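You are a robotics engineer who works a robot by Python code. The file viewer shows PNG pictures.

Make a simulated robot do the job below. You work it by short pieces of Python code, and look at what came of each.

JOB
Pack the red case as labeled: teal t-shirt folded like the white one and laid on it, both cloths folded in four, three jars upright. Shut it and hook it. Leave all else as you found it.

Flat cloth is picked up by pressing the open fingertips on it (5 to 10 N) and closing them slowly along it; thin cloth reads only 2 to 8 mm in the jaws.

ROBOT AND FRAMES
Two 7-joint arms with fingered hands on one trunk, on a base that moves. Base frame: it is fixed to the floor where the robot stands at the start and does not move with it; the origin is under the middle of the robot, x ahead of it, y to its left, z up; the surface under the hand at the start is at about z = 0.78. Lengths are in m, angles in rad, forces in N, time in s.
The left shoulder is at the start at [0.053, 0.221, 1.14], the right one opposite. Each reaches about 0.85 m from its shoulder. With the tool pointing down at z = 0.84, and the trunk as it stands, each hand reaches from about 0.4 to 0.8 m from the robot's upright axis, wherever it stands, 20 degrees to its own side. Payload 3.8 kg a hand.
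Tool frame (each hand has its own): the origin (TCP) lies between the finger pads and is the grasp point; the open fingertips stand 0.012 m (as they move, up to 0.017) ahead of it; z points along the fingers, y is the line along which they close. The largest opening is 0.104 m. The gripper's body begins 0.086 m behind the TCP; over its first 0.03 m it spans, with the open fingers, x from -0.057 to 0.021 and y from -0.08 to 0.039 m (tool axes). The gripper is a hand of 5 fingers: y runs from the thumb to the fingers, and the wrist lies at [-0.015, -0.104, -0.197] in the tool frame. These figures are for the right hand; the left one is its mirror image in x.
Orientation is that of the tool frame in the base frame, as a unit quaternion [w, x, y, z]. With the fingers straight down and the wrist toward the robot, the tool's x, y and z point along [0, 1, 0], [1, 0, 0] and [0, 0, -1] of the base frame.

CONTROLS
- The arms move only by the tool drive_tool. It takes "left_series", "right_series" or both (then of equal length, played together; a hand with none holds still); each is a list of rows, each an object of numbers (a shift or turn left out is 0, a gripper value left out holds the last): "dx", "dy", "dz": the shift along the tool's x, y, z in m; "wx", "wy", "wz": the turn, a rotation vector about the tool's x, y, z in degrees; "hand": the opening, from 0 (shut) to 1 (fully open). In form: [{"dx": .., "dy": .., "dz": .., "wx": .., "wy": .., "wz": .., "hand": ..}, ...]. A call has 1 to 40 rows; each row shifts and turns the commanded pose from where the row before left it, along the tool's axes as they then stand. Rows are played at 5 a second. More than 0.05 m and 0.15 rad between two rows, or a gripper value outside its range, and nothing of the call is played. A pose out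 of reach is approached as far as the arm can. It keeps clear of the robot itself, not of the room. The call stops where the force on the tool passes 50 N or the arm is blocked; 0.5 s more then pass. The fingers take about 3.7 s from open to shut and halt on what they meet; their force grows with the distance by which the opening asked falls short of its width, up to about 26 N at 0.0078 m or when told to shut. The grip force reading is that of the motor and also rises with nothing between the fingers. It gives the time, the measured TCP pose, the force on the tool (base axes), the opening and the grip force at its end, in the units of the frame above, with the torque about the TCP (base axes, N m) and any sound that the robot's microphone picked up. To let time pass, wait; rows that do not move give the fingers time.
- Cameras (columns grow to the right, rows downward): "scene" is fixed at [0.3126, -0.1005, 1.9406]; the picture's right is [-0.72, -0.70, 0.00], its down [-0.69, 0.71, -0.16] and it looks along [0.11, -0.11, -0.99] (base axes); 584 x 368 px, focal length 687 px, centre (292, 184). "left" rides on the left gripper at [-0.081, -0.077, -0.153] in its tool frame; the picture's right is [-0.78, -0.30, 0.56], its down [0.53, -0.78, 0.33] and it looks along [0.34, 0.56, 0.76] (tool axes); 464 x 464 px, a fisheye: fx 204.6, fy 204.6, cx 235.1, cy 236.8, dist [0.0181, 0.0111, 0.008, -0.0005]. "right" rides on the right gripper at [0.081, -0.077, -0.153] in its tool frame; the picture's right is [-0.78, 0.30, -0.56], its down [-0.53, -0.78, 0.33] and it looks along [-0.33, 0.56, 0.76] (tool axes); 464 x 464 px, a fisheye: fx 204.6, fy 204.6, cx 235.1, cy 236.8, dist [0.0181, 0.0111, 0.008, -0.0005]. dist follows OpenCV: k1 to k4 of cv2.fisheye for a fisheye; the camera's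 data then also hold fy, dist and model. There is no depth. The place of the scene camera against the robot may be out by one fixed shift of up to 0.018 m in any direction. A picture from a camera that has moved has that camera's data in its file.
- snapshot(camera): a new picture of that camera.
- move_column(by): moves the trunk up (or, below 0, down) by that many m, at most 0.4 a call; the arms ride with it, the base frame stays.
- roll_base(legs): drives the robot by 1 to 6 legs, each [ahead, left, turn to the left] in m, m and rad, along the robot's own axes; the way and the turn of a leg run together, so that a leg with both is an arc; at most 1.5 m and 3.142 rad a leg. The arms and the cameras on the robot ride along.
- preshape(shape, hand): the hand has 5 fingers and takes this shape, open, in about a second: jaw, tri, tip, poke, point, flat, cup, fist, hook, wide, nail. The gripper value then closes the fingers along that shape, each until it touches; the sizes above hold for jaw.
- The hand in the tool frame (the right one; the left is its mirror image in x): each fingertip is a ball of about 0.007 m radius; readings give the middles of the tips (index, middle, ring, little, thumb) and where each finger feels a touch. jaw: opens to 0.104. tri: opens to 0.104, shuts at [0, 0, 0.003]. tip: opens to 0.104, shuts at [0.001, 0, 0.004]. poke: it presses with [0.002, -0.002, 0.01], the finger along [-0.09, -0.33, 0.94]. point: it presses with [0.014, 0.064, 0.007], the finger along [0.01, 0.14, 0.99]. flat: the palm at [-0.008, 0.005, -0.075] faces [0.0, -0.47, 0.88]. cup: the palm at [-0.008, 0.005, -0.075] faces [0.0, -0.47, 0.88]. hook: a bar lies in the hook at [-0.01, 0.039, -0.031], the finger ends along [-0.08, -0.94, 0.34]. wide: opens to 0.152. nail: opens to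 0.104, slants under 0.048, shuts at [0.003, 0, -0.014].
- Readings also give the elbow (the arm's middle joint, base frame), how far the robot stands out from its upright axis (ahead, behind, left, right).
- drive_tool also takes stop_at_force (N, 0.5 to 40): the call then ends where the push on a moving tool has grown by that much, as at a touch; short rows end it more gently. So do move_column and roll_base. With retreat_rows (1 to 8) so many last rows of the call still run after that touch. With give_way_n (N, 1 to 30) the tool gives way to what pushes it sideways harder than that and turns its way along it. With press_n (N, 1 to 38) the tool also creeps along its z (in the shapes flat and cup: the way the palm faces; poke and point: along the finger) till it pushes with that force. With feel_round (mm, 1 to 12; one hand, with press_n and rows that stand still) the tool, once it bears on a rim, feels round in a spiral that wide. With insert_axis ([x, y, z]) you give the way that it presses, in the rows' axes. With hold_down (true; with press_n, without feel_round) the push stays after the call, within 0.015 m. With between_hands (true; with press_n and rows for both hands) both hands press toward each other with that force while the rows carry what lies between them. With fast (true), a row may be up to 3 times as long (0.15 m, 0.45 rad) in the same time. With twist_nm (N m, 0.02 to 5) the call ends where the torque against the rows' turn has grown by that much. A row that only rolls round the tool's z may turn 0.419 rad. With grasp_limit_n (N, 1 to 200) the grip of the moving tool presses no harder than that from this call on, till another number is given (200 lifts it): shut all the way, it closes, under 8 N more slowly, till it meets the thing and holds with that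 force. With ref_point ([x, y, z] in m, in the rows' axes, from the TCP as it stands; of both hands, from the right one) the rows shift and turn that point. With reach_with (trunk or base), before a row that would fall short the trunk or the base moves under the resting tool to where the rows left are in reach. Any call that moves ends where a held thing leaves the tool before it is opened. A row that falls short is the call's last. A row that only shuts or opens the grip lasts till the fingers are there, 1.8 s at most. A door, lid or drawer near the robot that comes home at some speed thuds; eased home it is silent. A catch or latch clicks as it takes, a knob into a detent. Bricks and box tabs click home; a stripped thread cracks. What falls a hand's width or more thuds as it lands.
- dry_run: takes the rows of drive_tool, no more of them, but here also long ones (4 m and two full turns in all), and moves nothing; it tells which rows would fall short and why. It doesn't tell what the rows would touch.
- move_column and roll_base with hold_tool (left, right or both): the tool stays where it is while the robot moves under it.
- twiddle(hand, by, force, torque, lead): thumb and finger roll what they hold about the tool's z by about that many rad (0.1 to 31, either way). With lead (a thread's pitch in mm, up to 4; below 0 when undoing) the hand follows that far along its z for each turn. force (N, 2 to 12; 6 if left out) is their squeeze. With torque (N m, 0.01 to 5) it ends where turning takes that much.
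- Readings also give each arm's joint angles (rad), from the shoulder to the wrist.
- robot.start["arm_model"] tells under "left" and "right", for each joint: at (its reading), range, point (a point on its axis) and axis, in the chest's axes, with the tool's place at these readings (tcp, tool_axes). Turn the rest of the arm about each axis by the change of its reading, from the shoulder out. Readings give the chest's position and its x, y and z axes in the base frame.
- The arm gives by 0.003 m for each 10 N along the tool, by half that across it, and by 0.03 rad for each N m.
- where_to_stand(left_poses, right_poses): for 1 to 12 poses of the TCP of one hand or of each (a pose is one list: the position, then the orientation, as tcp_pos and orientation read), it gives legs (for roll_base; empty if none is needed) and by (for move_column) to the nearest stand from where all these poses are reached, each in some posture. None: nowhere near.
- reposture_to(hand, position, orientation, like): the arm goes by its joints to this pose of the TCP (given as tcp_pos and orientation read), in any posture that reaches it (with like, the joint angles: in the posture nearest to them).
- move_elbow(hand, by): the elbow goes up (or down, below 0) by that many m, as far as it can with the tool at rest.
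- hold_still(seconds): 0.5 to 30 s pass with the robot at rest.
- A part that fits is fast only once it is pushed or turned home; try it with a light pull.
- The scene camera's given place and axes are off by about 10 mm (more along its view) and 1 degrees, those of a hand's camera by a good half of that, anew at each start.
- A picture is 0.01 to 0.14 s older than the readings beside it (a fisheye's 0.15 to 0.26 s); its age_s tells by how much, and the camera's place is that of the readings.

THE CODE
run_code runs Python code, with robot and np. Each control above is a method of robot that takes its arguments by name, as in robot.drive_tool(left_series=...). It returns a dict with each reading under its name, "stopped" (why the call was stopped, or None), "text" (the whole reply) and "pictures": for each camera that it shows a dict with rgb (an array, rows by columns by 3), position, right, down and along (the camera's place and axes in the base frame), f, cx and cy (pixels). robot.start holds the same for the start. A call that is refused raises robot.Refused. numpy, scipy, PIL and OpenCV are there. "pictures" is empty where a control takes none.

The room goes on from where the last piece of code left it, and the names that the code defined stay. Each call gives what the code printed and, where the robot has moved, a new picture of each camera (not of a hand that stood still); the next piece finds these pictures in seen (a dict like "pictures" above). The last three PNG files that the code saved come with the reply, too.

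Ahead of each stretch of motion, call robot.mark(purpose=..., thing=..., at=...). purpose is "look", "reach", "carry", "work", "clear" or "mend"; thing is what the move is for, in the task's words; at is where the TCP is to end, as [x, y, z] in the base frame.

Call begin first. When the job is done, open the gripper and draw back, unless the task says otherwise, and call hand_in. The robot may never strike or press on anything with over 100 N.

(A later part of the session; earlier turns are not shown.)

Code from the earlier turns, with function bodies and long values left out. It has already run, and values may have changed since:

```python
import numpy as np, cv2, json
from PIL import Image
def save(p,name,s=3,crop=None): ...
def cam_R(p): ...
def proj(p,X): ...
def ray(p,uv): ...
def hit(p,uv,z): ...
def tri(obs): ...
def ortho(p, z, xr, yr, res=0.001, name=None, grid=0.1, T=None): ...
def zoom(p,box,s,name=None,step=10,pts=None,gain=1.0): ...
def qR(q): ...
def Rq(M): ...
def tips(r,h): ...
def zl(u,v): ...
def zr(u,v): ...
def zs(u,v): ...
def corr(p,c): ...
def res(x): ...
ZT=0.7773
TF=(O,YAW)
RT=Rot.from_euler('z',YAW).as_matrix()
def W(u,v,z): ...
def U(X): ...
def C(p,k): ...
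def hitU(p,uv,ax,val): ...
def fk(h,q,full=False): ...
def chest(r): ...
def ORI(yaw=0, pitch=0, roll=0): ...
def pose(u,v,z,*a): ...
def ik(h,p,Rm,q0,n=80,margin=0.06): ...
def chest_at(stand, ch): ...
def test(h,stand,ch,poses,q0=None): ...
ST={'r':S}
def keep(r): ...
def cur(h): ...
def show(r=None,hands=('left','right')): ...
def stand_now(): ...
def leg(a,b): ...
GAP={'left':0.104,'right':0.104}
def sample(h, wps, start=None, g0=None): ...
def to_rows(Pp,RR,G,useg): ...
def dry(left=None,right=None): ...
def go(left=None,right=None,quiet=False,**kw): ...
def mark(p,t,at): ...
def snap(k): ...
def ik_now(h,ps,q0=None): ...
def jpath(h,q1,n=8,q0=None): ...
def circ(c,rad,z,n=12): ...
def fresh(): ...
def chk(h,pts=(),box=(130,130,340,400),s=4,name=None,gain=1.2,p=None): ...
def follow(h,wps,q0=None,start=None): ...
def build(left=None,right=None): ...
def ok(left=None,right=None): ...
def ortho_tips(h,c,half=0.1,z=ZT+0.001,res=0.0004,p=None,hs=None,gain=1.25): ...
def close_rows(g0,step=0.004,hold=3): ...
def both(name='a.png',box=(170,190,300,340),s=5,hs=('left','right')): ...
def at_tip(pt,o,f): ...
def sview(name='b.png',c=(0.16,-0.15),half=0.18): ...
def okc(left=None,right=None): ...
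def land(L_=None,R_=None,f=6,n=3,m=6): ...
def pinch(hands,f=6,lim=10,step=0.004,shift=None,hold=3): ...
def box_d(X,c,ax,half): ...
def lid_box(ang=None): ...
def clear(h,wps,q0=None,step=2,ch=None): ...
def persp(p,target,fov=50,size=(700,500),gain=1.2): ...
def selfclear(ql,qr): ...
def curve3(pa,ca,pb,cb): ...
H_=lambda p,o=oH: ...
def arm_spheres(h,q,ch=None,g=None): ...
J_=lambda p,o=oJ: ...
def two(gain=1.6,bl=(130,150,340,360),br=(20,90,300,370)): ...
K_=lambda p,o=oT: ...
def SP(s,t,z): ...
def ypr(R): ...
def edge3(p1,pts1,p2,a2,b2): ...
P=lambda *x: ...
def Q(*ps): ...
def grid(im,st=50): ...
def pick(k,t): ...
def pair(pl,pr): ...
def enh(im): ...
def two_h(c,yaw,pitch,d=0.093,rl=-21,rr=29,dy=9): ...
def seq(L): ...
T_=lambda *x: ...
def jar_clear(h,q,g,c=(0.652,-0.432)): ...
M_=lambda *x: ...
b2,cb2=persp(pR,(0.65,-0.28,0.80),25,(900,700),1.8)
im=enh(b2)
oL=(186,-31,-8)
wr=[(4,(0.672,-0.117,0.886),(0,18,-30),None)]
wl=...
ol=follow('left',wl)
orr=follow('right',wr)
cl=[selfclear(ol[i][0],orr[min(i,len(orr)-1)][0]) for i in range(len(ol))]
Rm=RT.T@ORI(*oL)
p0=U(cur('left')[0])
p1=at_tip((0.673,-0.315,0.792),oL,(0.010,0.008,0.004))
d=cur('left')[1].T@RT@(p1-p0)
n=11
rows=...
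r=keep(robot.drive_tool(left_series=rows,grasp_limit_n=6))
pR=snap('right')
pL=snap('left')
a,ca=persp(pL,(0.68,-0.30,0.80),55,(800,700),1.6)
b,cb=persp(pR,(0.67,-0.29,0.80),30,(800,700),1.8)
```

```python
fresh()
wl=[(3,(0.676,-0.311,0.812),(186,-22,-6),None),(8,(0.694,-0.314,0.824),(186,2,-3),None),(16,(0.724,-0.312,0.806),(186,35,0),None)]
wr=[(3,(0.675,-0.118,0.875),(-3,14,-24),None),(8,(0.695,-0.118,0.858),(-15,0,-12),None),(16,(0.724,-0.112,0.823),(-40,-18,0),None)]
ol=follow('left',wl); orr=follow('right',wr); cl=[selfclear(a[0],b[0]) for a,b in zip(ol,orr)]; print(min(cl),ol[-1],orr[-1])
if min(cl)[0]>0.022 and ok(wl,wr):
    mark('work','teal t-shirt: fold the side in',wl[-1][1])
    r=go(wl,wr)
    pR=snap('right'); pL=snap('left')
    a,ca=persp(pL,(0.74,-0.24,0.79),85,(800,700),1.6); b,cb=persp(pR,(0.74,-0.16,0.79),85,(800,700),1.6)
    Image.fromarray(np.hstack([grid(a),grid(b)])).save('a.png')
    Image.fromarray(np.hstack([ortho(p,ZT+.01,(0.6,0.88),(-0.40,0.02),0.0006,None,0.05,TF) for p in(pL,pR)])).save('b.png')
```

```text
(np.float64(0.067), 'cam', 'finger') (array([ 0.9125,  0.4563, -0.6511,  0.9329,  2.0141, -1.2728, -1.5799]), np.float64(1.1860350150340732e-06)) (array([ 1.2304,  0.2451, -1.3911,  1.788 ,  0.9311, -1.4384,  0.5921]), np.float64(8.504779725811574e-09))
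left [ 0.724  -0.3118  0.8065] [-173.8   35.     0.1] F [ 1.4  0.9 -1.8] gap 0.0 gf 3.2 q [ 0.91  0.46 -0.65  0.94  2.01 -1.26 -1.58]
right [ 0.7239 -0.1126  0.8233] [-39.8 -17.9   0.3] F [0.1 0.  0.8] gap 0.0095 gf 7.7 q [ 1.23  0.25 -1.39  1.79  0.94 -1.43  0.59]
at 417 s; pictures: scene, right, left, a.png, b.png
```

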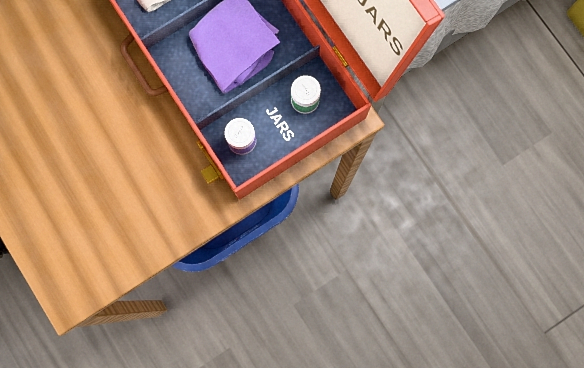

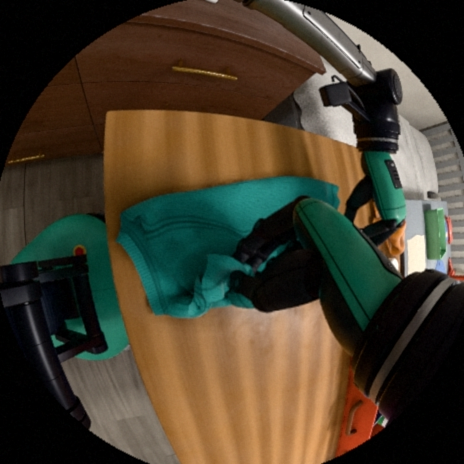

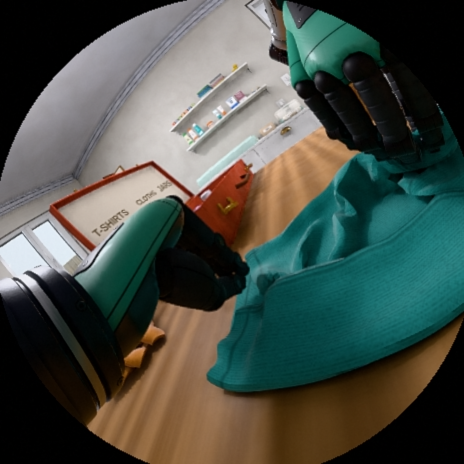

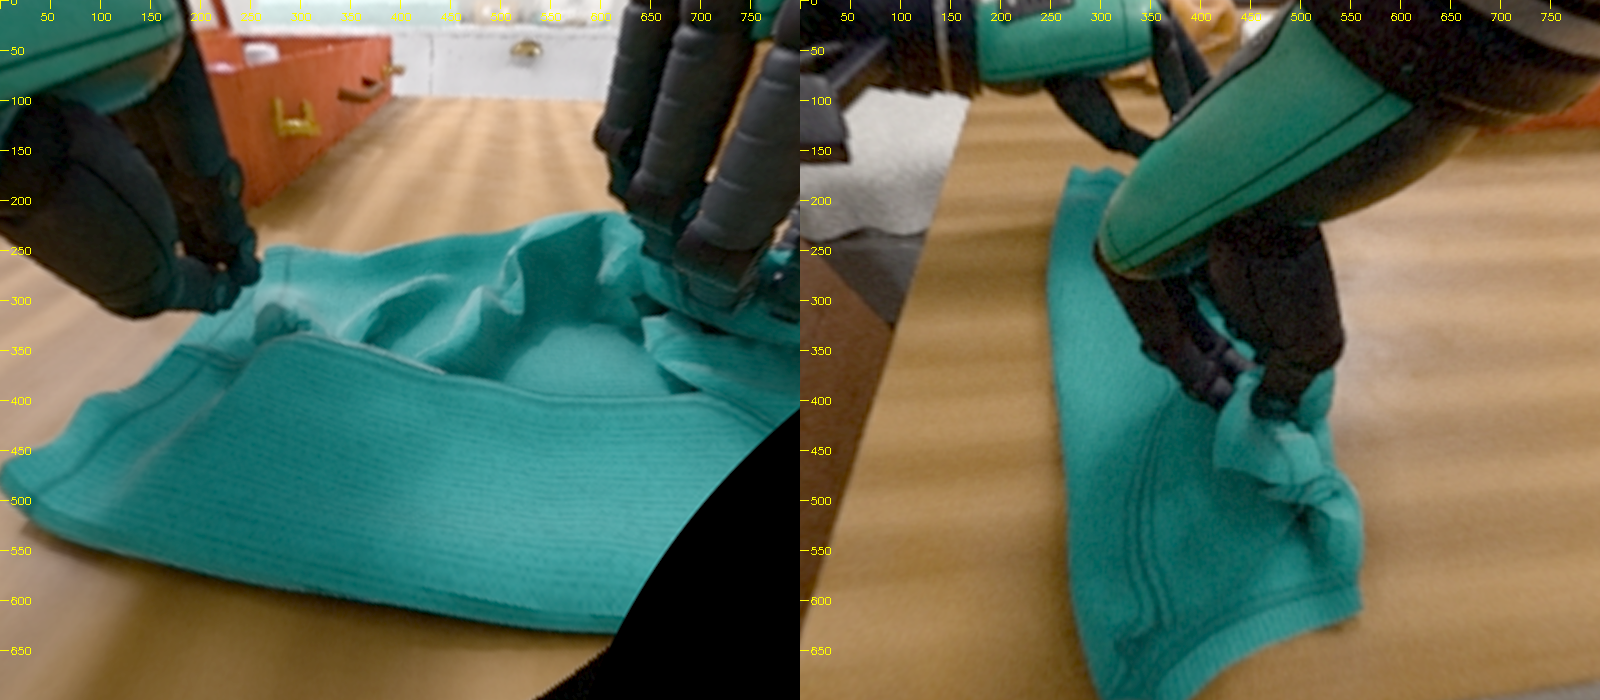

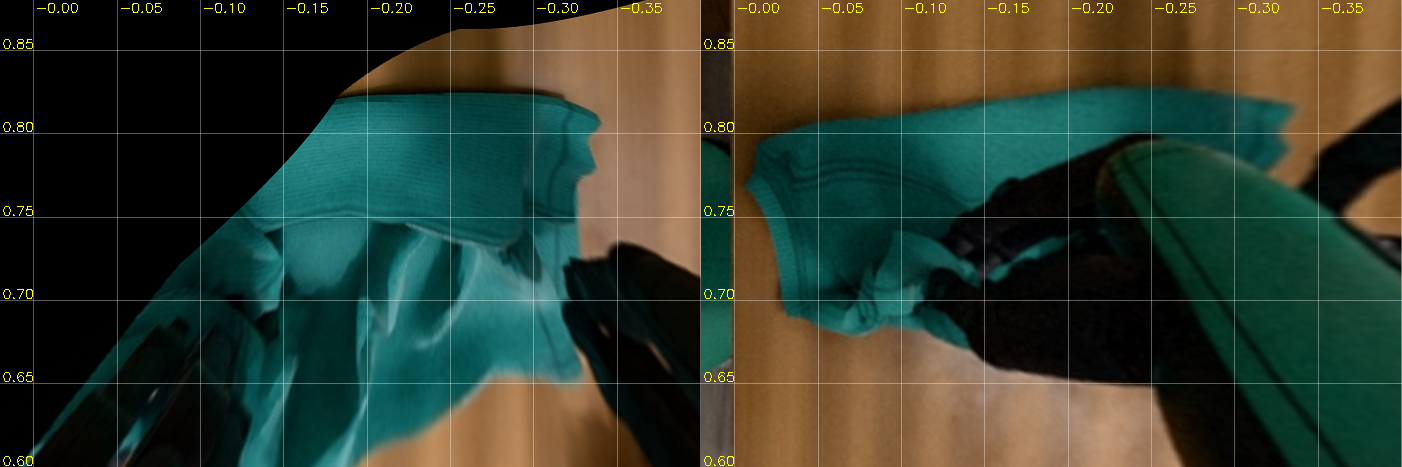

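```python
fresh()
wl=[(3,(0.722,-0.312,0.835),(186,28,0),0.02),(15,(0.672,-0.285,0.875),(186,-30,-4),0.06)]
wr=[(4,(0.705,-0.116,0.85),(-25,-6,-8),None),(13,(0.657,-0.122,0.874),(0,18,-30),None)]
ol=follow('left',wl); orr=follow('right',wr); cl=[selfclear(ol[i][0],orr[min(i,len(orr)-1)][0]) for i in range(len(ol))]; print(min(cl))
if min(cl)[0]>0.022 and ok(wl,wr):
    mark('mend','teal t-shirt hem corner',(0.68,-0.30,0.81))
    r=go(wl,wr)
    r=keep(robot.preshape(shape='tri',hand='left')); GAP['left']=0.104; print(r['left_fingertips'],r['left_finger_gap'])
    pR=snap('right'); pL=snap('left')
    b2,cb2=persp(pR,(0.65,-0.26,0.80),32,(800,700),1.8); im=enh(b2)
    Image.fromarray(np.hstack([cv2.resize(ortho_tips('left',(0.70,-0.22),0.18,z=ZT+.008,res=0.0005,p=pL),(700,700)),grid(im)])).save('a.png'); print(U(pL['position']))
```

```text
(np.float64(0.09), 'cam', 'finger')
left [ 0.6717 -0.2849  0.8745] [-174.   -29.9   -4.1] F [-0.6  0.5  0. ] gap 0.0582 gf 0.1 q [ 1.47  0.21 -1.27  1.05  1.36 -1.6  -0.63]
right [ 0.6571 -0.1214  0.8741] [  0.   17.9 -30.1] F [1.3 1.1 0.2] gap 0.0095 gf 8.0 q [ 1.13  0.94 -1.45  2.33  0.59 -0.53 -0.02]
[[-0.0081, 0.0575, 0.0031], [0.0094, 0.0583, 0.0042], [0.0253, -0.0065, -0.0529], [0.0358, -0.0104, -0.0558], [-0.0005, -0.0595, 0.0016]] 0.1025
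[ 0.6549 -0.219   1.0476]
at 421 s; pictures: scene, right, left, a.png
```

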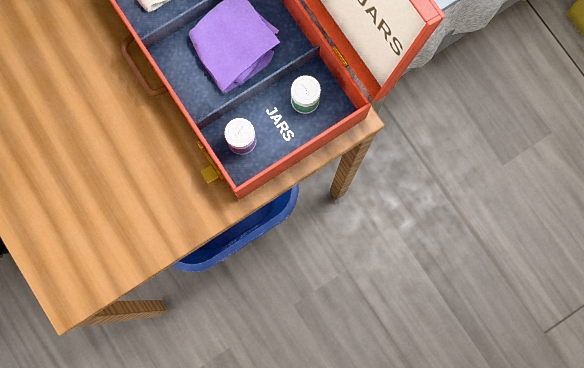

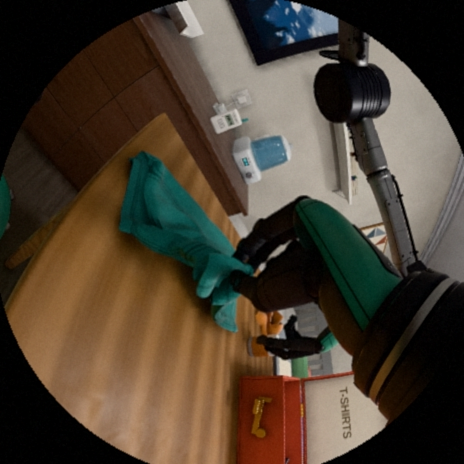

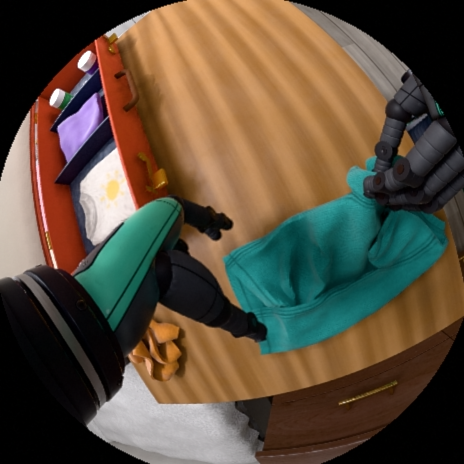

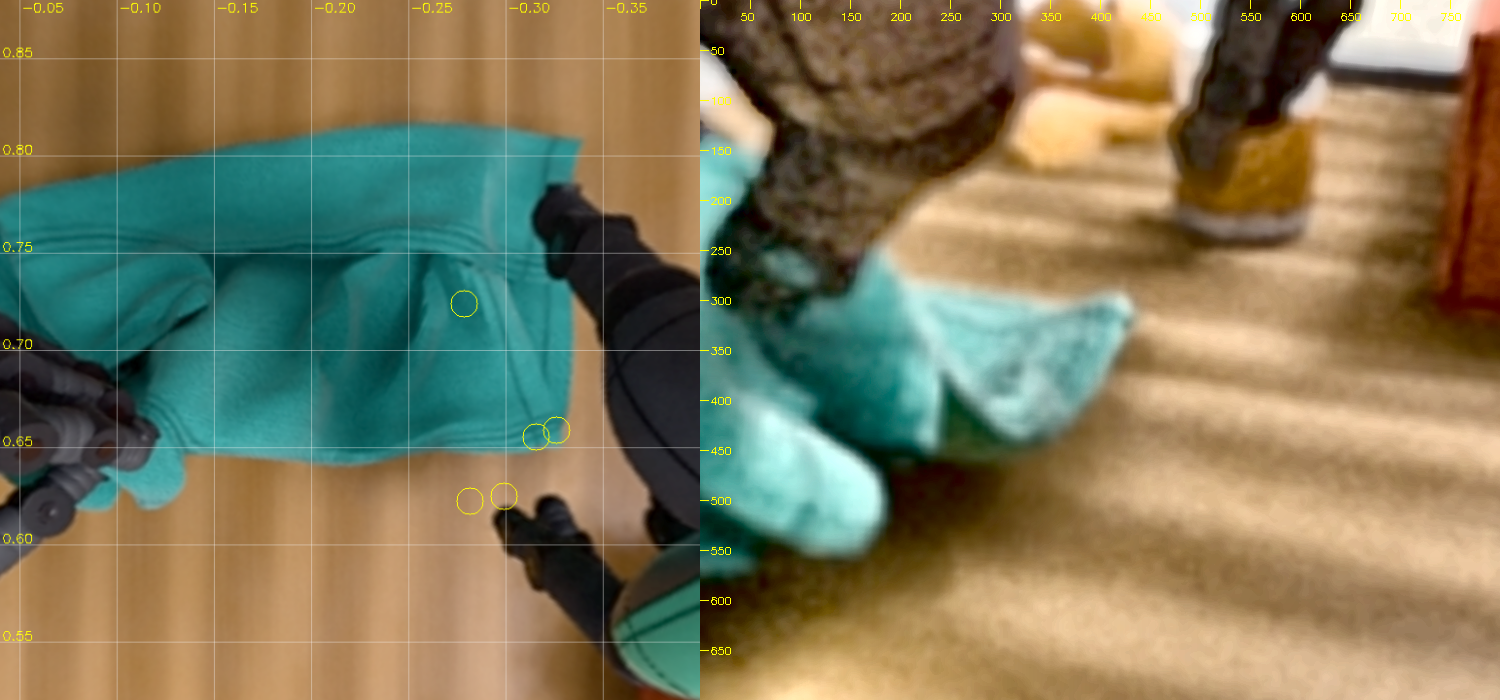

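```python
pS=snap('scene'); pL=snap('left'); pR=snap('right')
Image.fromarray(cv2.resize(pS['rgb'],None,fx=2,fy=2,interpolation=cv2.INTER_CUBIC)).save('s.png')
Image.fromarray(np.hstack([cv2.resize(enh(pR['rgb']) if False else pR['rgb'],None,fx=1.6,fy=1.6,interpolation=cv2.INTER_CUBIC),cv2.resize(pL['rgb'],None,fx=1.6,fy=1.6,interpolation=cv2.INTER_CUBIC)])).save('a.png')
show()
```

```text
left [ 0.6717 -0.285   0.8744] [-174.1  -29.7   -4. ] F [-0.6  0.5  0. ] gap 0.1025 gf 0.0 q [ 1.47  0.21 -1.27  1.05  1.36 -1.59 -0.63]
right [ 0.6572 -0.1214  0.8742] [  0.   17.9 -30.1] F [1.1 1.2 0.3] gap 0.0095 gf 8.2 q [ 1.13  0.94 -1.45  2.33  0.59 -0.53 -0.02]
at 421 s; pictures: s.png, a.png
```

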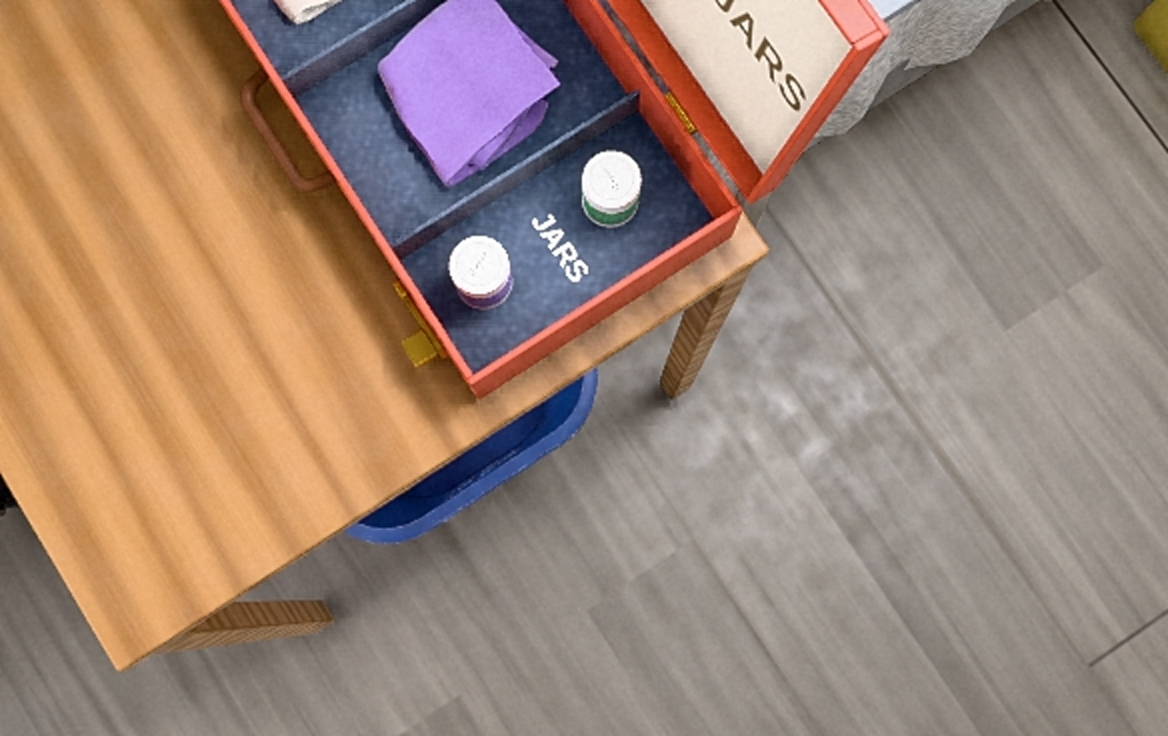

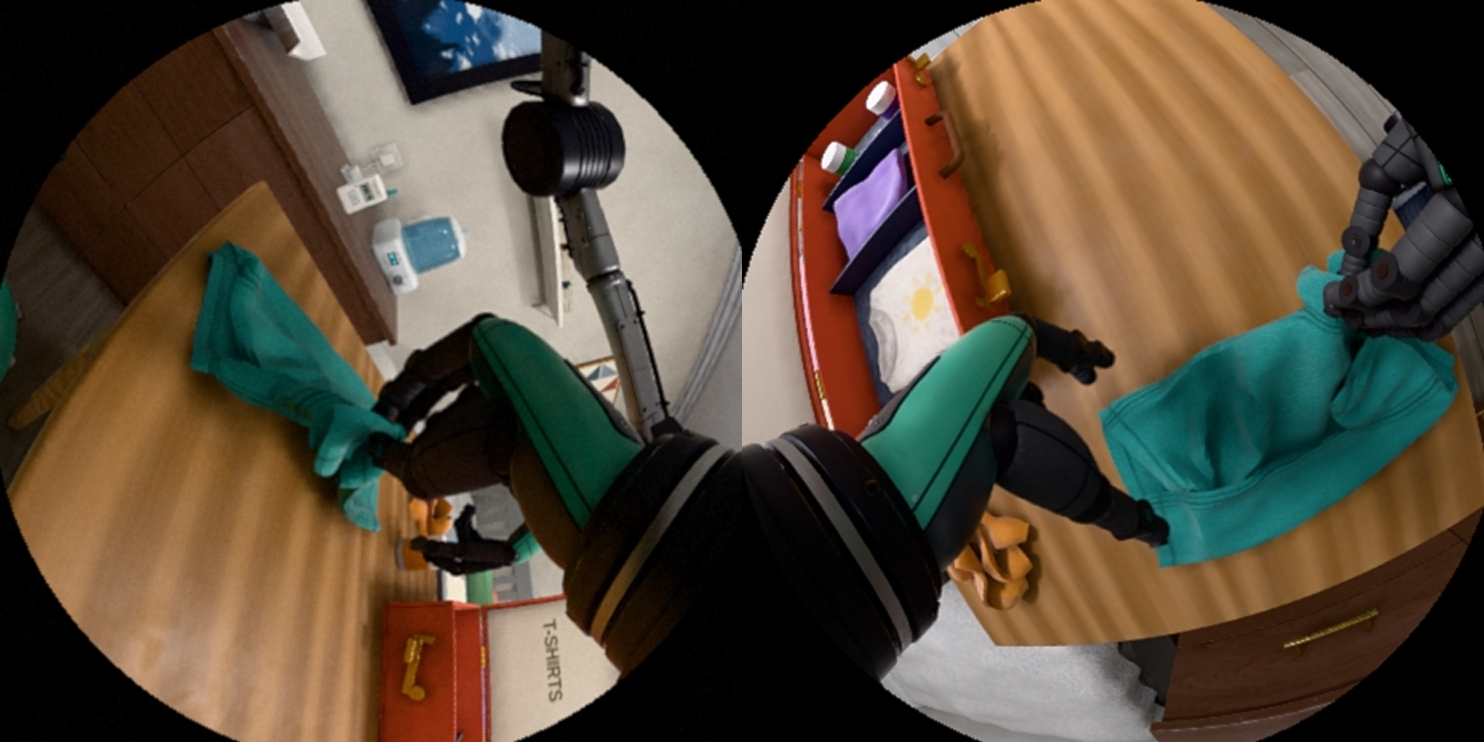

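```python
im=ortho_tips('left',(0.72,-0.19),half=0.19,p=pL,res=0.0004,gain=1.5)
Image.fromarray(im).save('a.png')
im2,c2=persp(pR,(0.68,-0.22,0.80),fov=70,size=(900,700),gain=2.0)
Image.fromarray(im2).save('b.png')
print(U(pL['position']),U(pR['position']))
```

```text
[ 0.6549 -0.219   1.0476] [0.5572 0.0244 0.9351]
at 421 s; pictures: a.png, b.png
```

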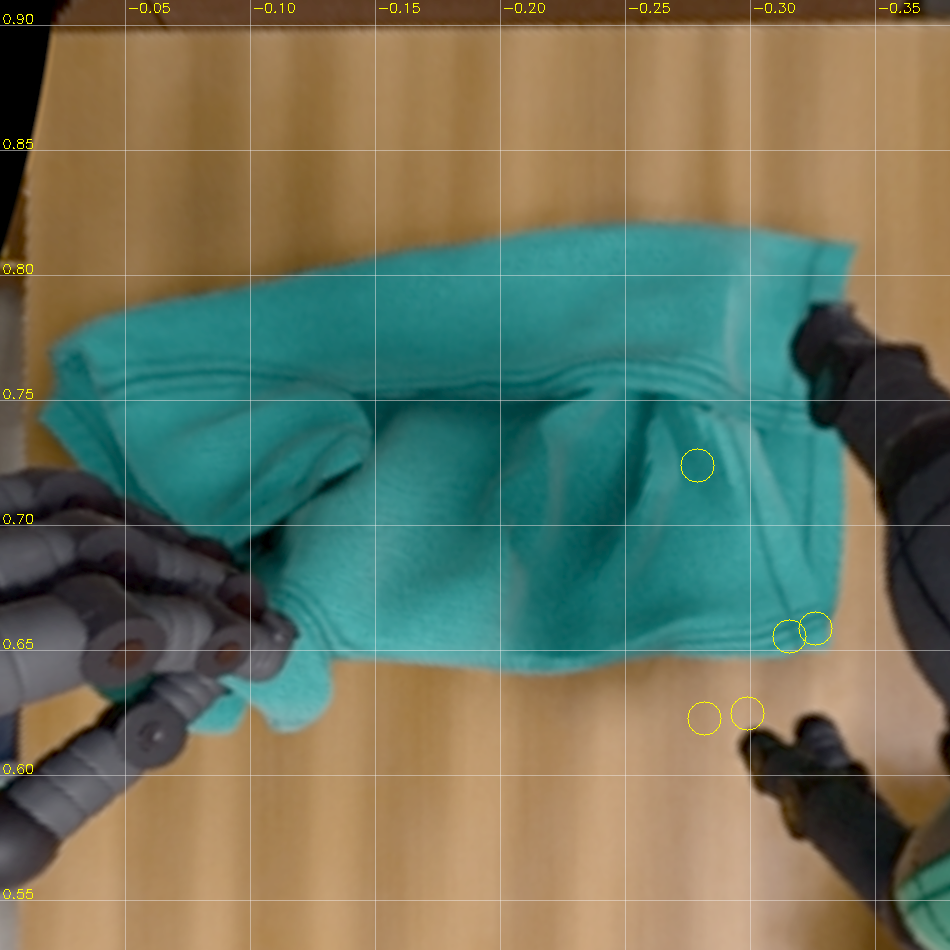

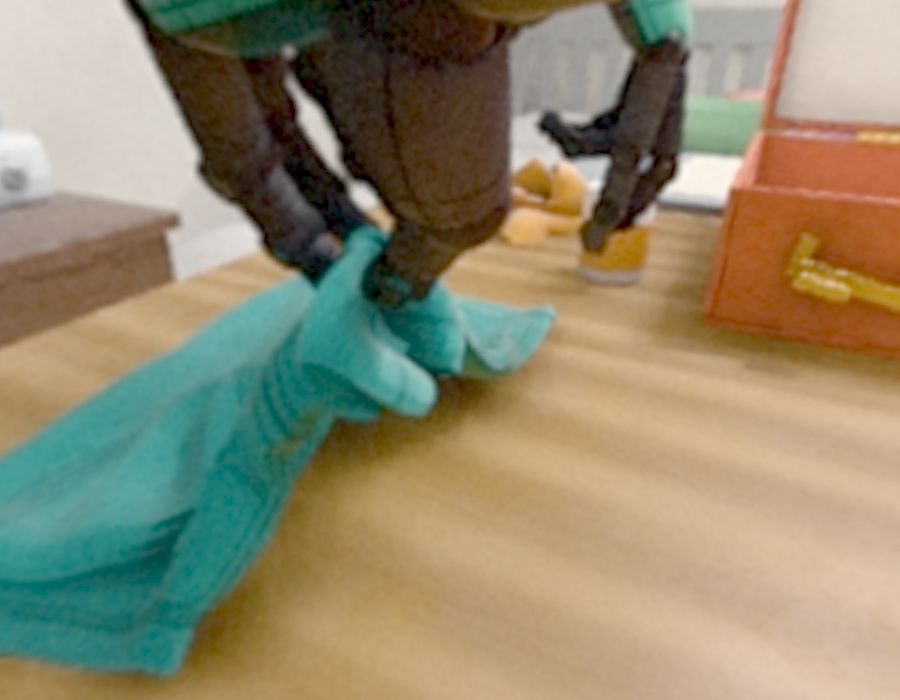

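```python
oL=(186,-31,-4); fL=(0.001,0.032,0.004)
wl=[(5,M_(0.622,-0.256,0.815),oL,0.06),(8,M_(0.626,-0.250,0.7865),oL,0.05)]
wr=[(5,(0.666,-0.114,0.888),None,None),(8,None,None,None)]
a=follow('left',wl); b=follow('right',wr)
for i in range(0,9,2): print(i,a[i][0].round(2),round(a[i][1],4),selfclear(a[i][0],b[i][0]))
w2=wl+[(12,M_(0.676,-0.250,0.785),oL,0.05)]
a=follow('left',w2); print(a[-1][0].round(2),selfclear(a[-1][0],b[-1][0]))
print(M_(0.626,-0.250,0.7865)); ok(wl,wr)
```

```text
0 [ 1.47  0.21 -1.27  1.06  1.36 -1.59 -0.63] 0.0 (np.float64(0.092), 'cam', 'finger')
2 [ 1.45  0.21 -1.29  1.09  1.35 -1.58 -0.59] 0.0 (np.float64(0.077), 'cam', 'finger')
4 [ 1.42  0.21 -1.31  1.15  1.33 -1.56 -0.53] 0.0 (np.float64(0.053), 'cam', 'palm')
6 [ 1.38  0.22 -1.33  1.17  1.31 -1.53 -0.52] 0.0 (np.float64(0.035), 'cam', 'palm')
8 [ 1.35  0.23 -1.34  1.18  1.29 -1.5  -0.52] 0.0 (np.float64(0.025), 'cam', 'palm')
[ 1.34  0.37 -1.33  1.28  1.31 -1.5  -0.56] (np.float64(0.017), 'cam', 'finger')
(np.float64(0.6511243790036049), np.float64(-0.24663682529398143), np.float64(0.8064613285023822))
at 421 s; pictures: scene
```

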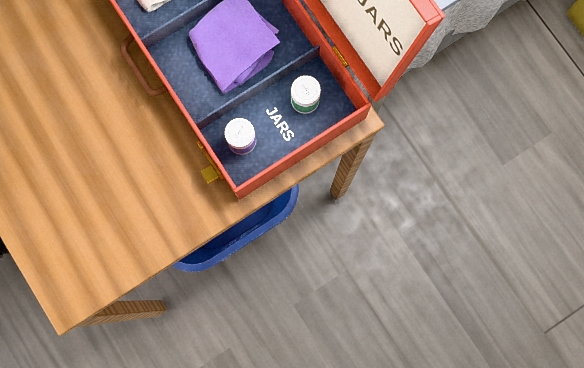

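```python
oL=(186,-31,-9)
wl=[(5,M_(0.622,-0.254,0.815),oL,0.06),(8,M_(0.630,-0.248,0.7875),oL,0.05)]
wr=[(5,(0.666,-0.114,0.888),None,None),(8,None,None,None)]
a=follow('left',wl+[(12,M_(0.678,-0.248,0.786),oL,0.05)]); b=follow('right',wr); print(selfclear(a[8][0],b[-1][0]),selfclear(a[-1][0],b[-1][0]))
mark('reach','teal t-shirt',M_(0.630,-0.248,0.7875))
r=go(wl,wr)
pL=snap('left'); pR=snap('right')
print([U(t).round(4) for t in tips(ST['r'],'left')])
Image.fromarray(ortho_tips('left',(0.70,-0.24),half=0.125,p=pL,res=0.0003,gain=1.5)).save('a.png')
im2,c2=persp(pR,(0.66,-0.24,0.80),fov=45,size=(900,700),gain=2.0)
Image.fromarray(im2).save('b.png')
```

```text
(np.float64(0.04), 'cam', 'palm') (np.float64(0.031), 'cam', 'finger')
left [ 0.6557 -0.2457  0.8074] [-173.8  -31.4   -8.9] F [-0.3  0.4  0.2] gap 0.0493 gf 0.0 q [ 1.35  0.2  -1.31  1.09  1.32 -1.55 -0.53]
right [ 0.6652 -0.1145  0.8878] [ -0.1  17.9 -30.1] F [ 0.9  0.5 -0.1] gap 0.0095 gf 7.5 q [ 1.14  0.92 -1.43  2.36  0.59 -0.59  0.01]
[array([ 0.6282, -0.2396,  0.7893]), array([ 0.633 , -0.2565,  0.7858]), array([ 0.6387, -0.2809,  0.8548]), array([ 0.6389, -0.2926,  0.8595]), array([ 0.6835, -0.2419,  0.8216])]
at 423 s; pictures: scene, right, left, a.png, b.png
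```

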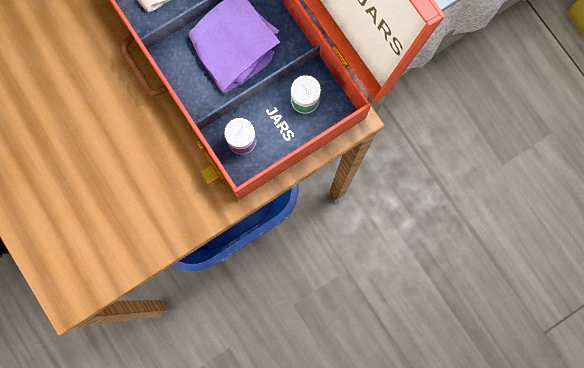

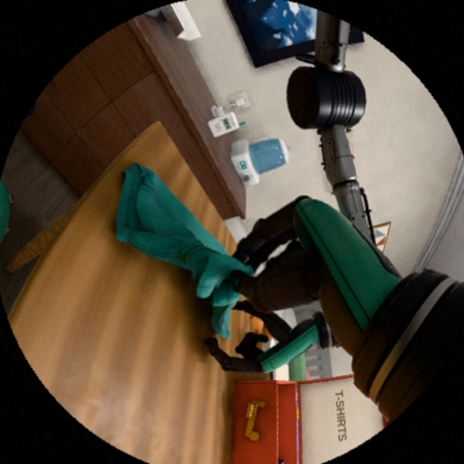

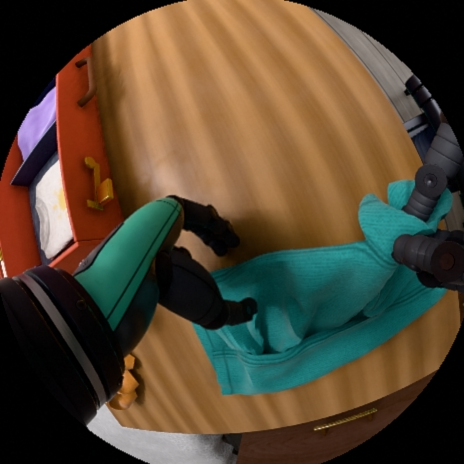

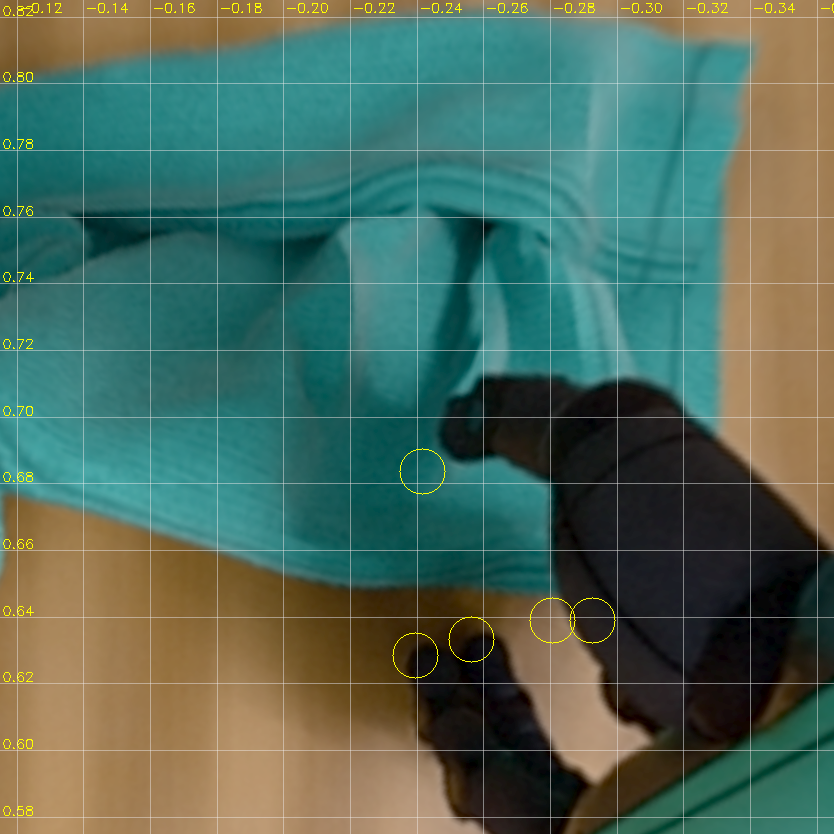

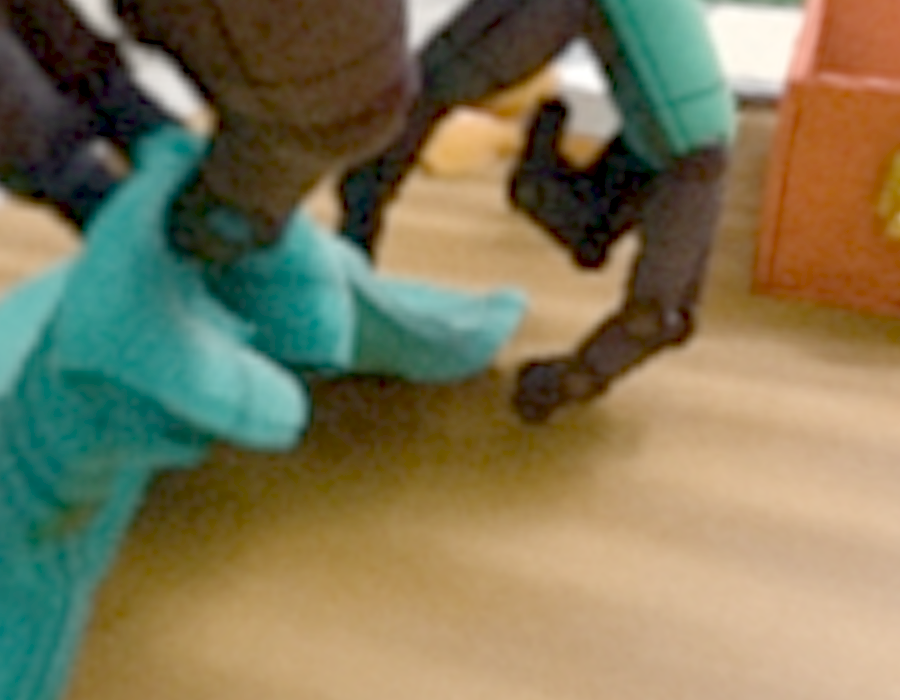

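```python
T=tips(ST['r'],'left'); print(proj(c2,T).round(0))
X=T[0]; d=ray(c2,(541,392)); o=c2['position']; off=X-(o+d*((X-o)@d)); print('off',off@RT)
c3=dict(c2); c3['position']=o+off
def hit_edge(c,uv,poly):
    # nearest approach of ray with left-camera rays through the ortho polyline
    best=None; o=c['position']; d=ray(c,uv); oL_=pL['position']
    for t in np.linspace(0,len(poly)-1,200):
        i=min(int(t),len(poly)-2); q=np.array(poly[i])*(1-(t-i))+np.array(poly[i+1])*(t-i)
        e=W(q[0],q[1],ZT+0.001)-oL_; e/=np.linalg.norm(e); n=np.cross(d,e); dist=abs((oL_-o)@n)/np.linalg.norm(n)
        if best is None or dist<best[0]:
            s=np.linalg.lstsq(np.c_[d,-e],oL_-o,rcond=None)[0]; best=(dist,U(o+s[0]*d))
    return best
poly=[(0.677,-0.12),(0.664,-0.165),(0.653,-0.2),(0.649,-0.22),(0.648,-0.26),(0.647,-0.28),(0.647,-0.335)]
for uv in [(360,280),(400,312),(440,335),(480,325),(525,295)]:
    b=hit_edge(c3,uv,poly); print(uv,round(b[0],4),b[1].round(3))
for uv in [(360,372),(420,381),(470,375),(495,355)]: print(hitU(c3,uv,2,ZT+0.003).round(3))
print(U(pL['position']),U(c3['position']))
```

```text
[[552. 399.]
 [550. 381.]
 [562. 140.]
 [571. 114.]
 [377. 271.]]
off [-0.0034  0.0002 -0.0018]
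(360, 280) 0.0002 [ 0.654 -0.172  0.849]
(400, 312) 0.0001 [ 0.651 -0.187  0.835]
(440, 335) 0.0 [ 0.647 -0.206  0.821]
(480, 325) 0.0001 [ 0.646 -0.236  0.81 ]
(525, 295) 0.0002 [ 0.645 -0.282  0.8  ]
[ 0.69  -0.248  0.78 ]
[ 0.67  -0.249  0.78 ]
[ 0.656 -0.258  0.78 ]
[ 0.653 -0.274  0.78 ]
[ 0.6326 -0.1936  0.9847] [0.5618 0.0313 0.9471]
at 423 s; pictures: none, as the robot has not moved
```

```python
wl=[(2,M_(0.648,-0.234,0.7875),oL,None),(5,M_(0.672,-0.234,0.7875),oL,None)]
a=follow('left',wl); print(selfclear(a[-1][0],np.array(ST['r']['right_joint angles'])))
mark('reach','teal t-shirt',M_(0.672,-0.234,0.7875))
r=go(wl,None)
def look2(c=(0.70,-0.25),t=(0.66,-0.25,0.80),fov=45,half=0.125):
    global pL,pR,c2
    pL=snap('left'); pR=snap('right')
    print([U(x).round(4) for x in tips(ST['r'],'left')[[0,1,4]]])
    Image.fromarray(ortho_tips('left',c,half=half,p=pL,res=half/400,gain=1.5)).save('a.png')
    im2,c2=persp(pR,t,fov=fov,size=(900,700),gain=2.0)
    Image.fromarray(im2).save('b.png')
look2()
```

```text
(np.float64(0.022), 'cam', 'finger')
left [ 0.697  -0.2303  0.8078] [-174.1  -31.    -9.2] F [-0.6  0.3  0.5] gap 0.0498 gf 0.0 q [ 1.33  0.36 -1.31  1.28  1.36 -1.55 -0.51]
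[array([ 0.6693, -0.2241,  0.79  ]), array([ 0.6741, -0.241 ,  0.7863]), array([ 0.7271, -0.2265,  0.8219])]
at 425 s; pictures: scene, left, a.png, b.png
```

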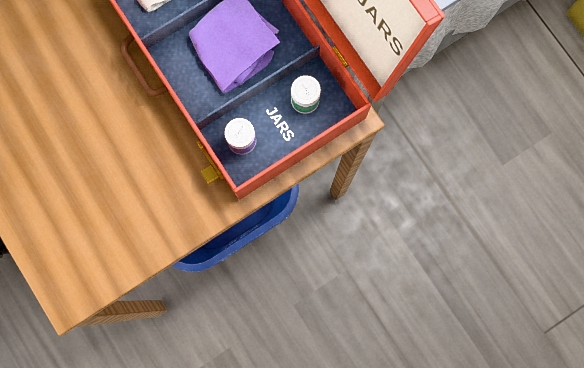

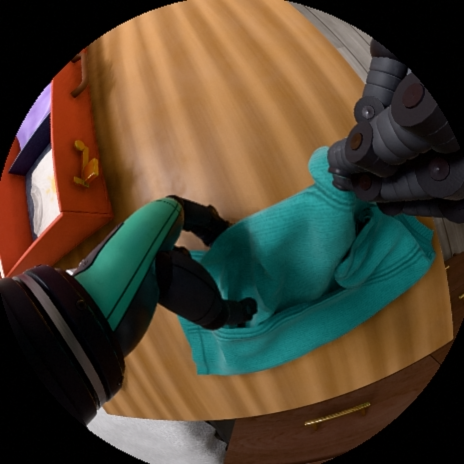

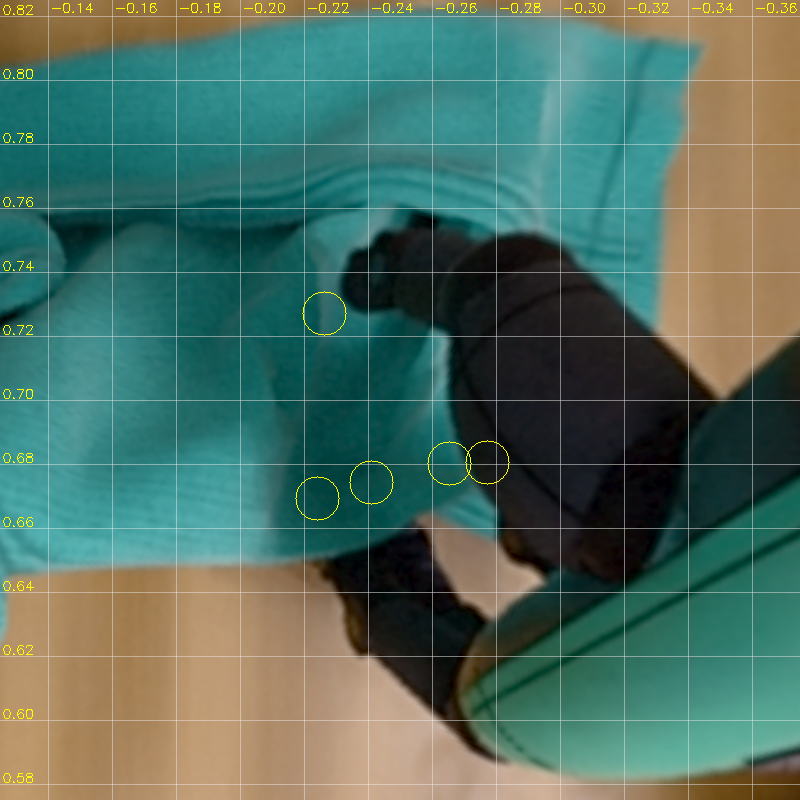

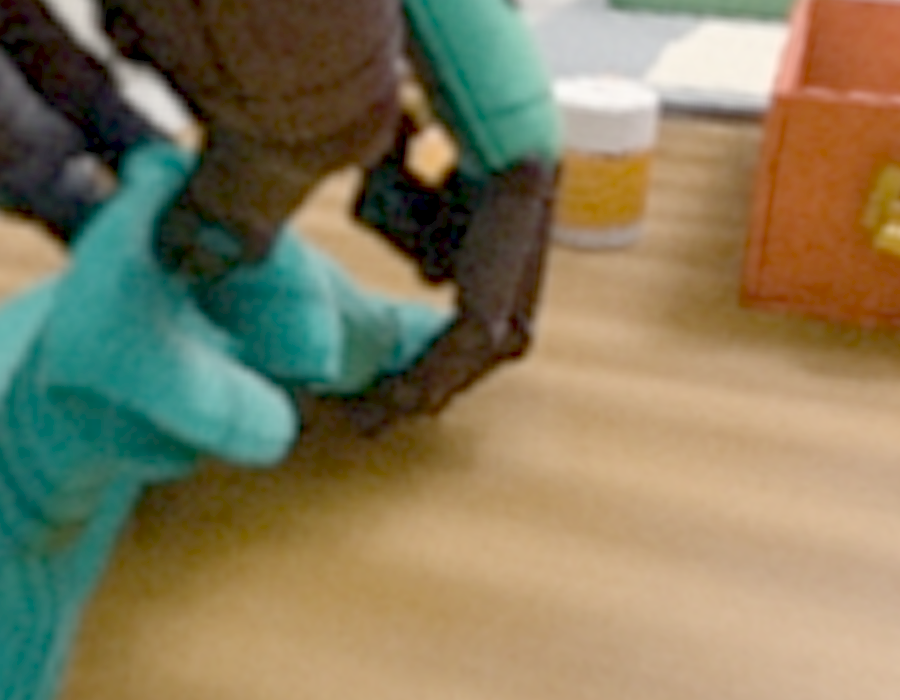

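```python
wl=[(2,M_(0.679,-0.240,0.792),oL,None),(6,M_(0.683,-0.272,0.793),oL,0.044)]
mark('reach','teal t-shirt',M_(0.683,-0.272,0.793))
r=go(wl,None)
look2(c=(0.70,-0.27))
```

```text
left [ 0.7085 -0.2696  0.8125] [-174.2  -31.    -9.4] F [-0.7  0.6  0. ] gap 0.0442 gf 0.1 q [ 1.37  0.28 -1.29  1.05  1.36 -1.56 -0.65]
[array([ 0.6838, -0.2633,  0.7958]), array([ 0.6878, -0.2797,  0.7931]), array([ 0.7354, -0.2667,  0.825 ])]
at 427 s; pictures: scene, left, a.png, b.png
```

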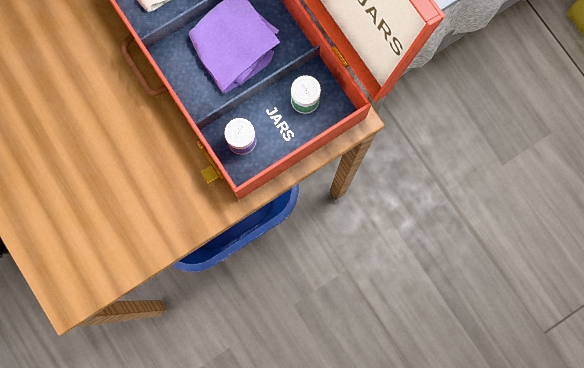

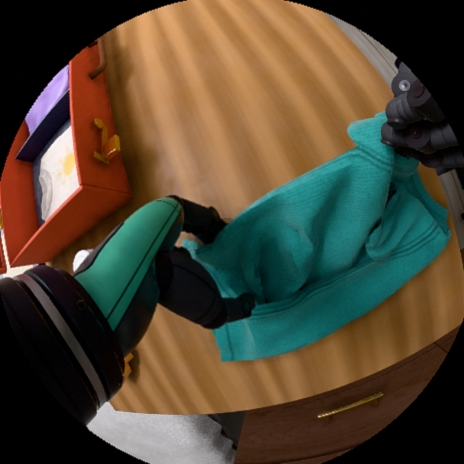

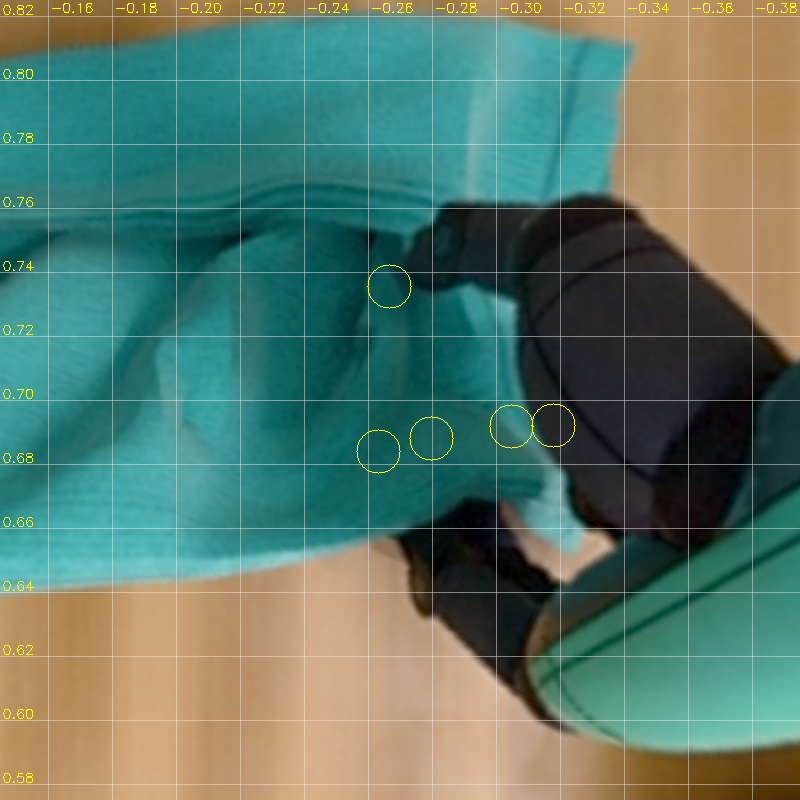

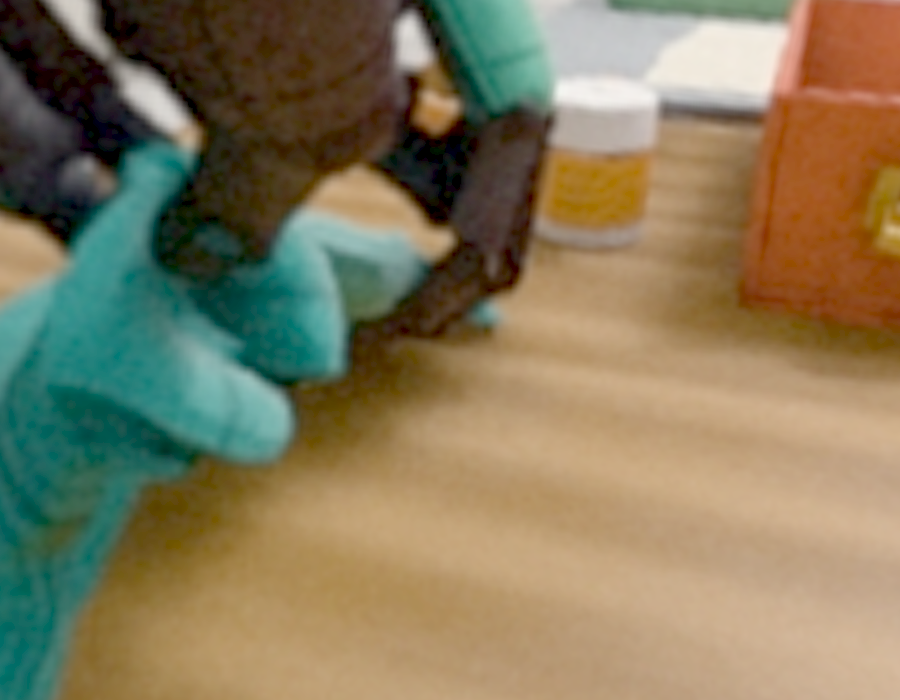

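```python
tp=(0.687,-0.274,0.803)
wl=[(3,at_tip((0.686,-0.273,0.801),oL,(0.001,0.007+0.015,0.004)),oL,0.030),(9,at_tip(tp,oL,(0.001,0.009,0.004)),oL,0.003),(11,None,None,0.0),(13,None,None,0.0)]
mark('reach','teal t-shirt',wl[1][1])
r=go(wl,None,grasp_limit_n=6)
print(r['left_fingertips']); 
look2(c=(0.70,-0.27))
```

```text
left [ 0.6929 -0.273   0.8117] [-173.7  -31.1   -8.3] F [-0.3  0.6  0.5] gap 0.0045 gf 5.8 q [ 1.38  0.23 -1.3   1.01  1.35 -1.55 -0.65]
[[-0.0077, 0.0068, 0.0021], [0.0095, 0.0067, 0.003], [0.0253, -0.0062, -0.0634], [0.0379, -0.0056, -0.0703], [-0.0002, -0.0075, 0.0022]]
[array([ 0.6867, -0.2657,  0.8074]), array([ 0.6904, -0.2823,  0.8045]), array([ 0.7003, -0.2716,  0.8137])]
at 430 s; pictures: scene, left, a.png, b.png
```

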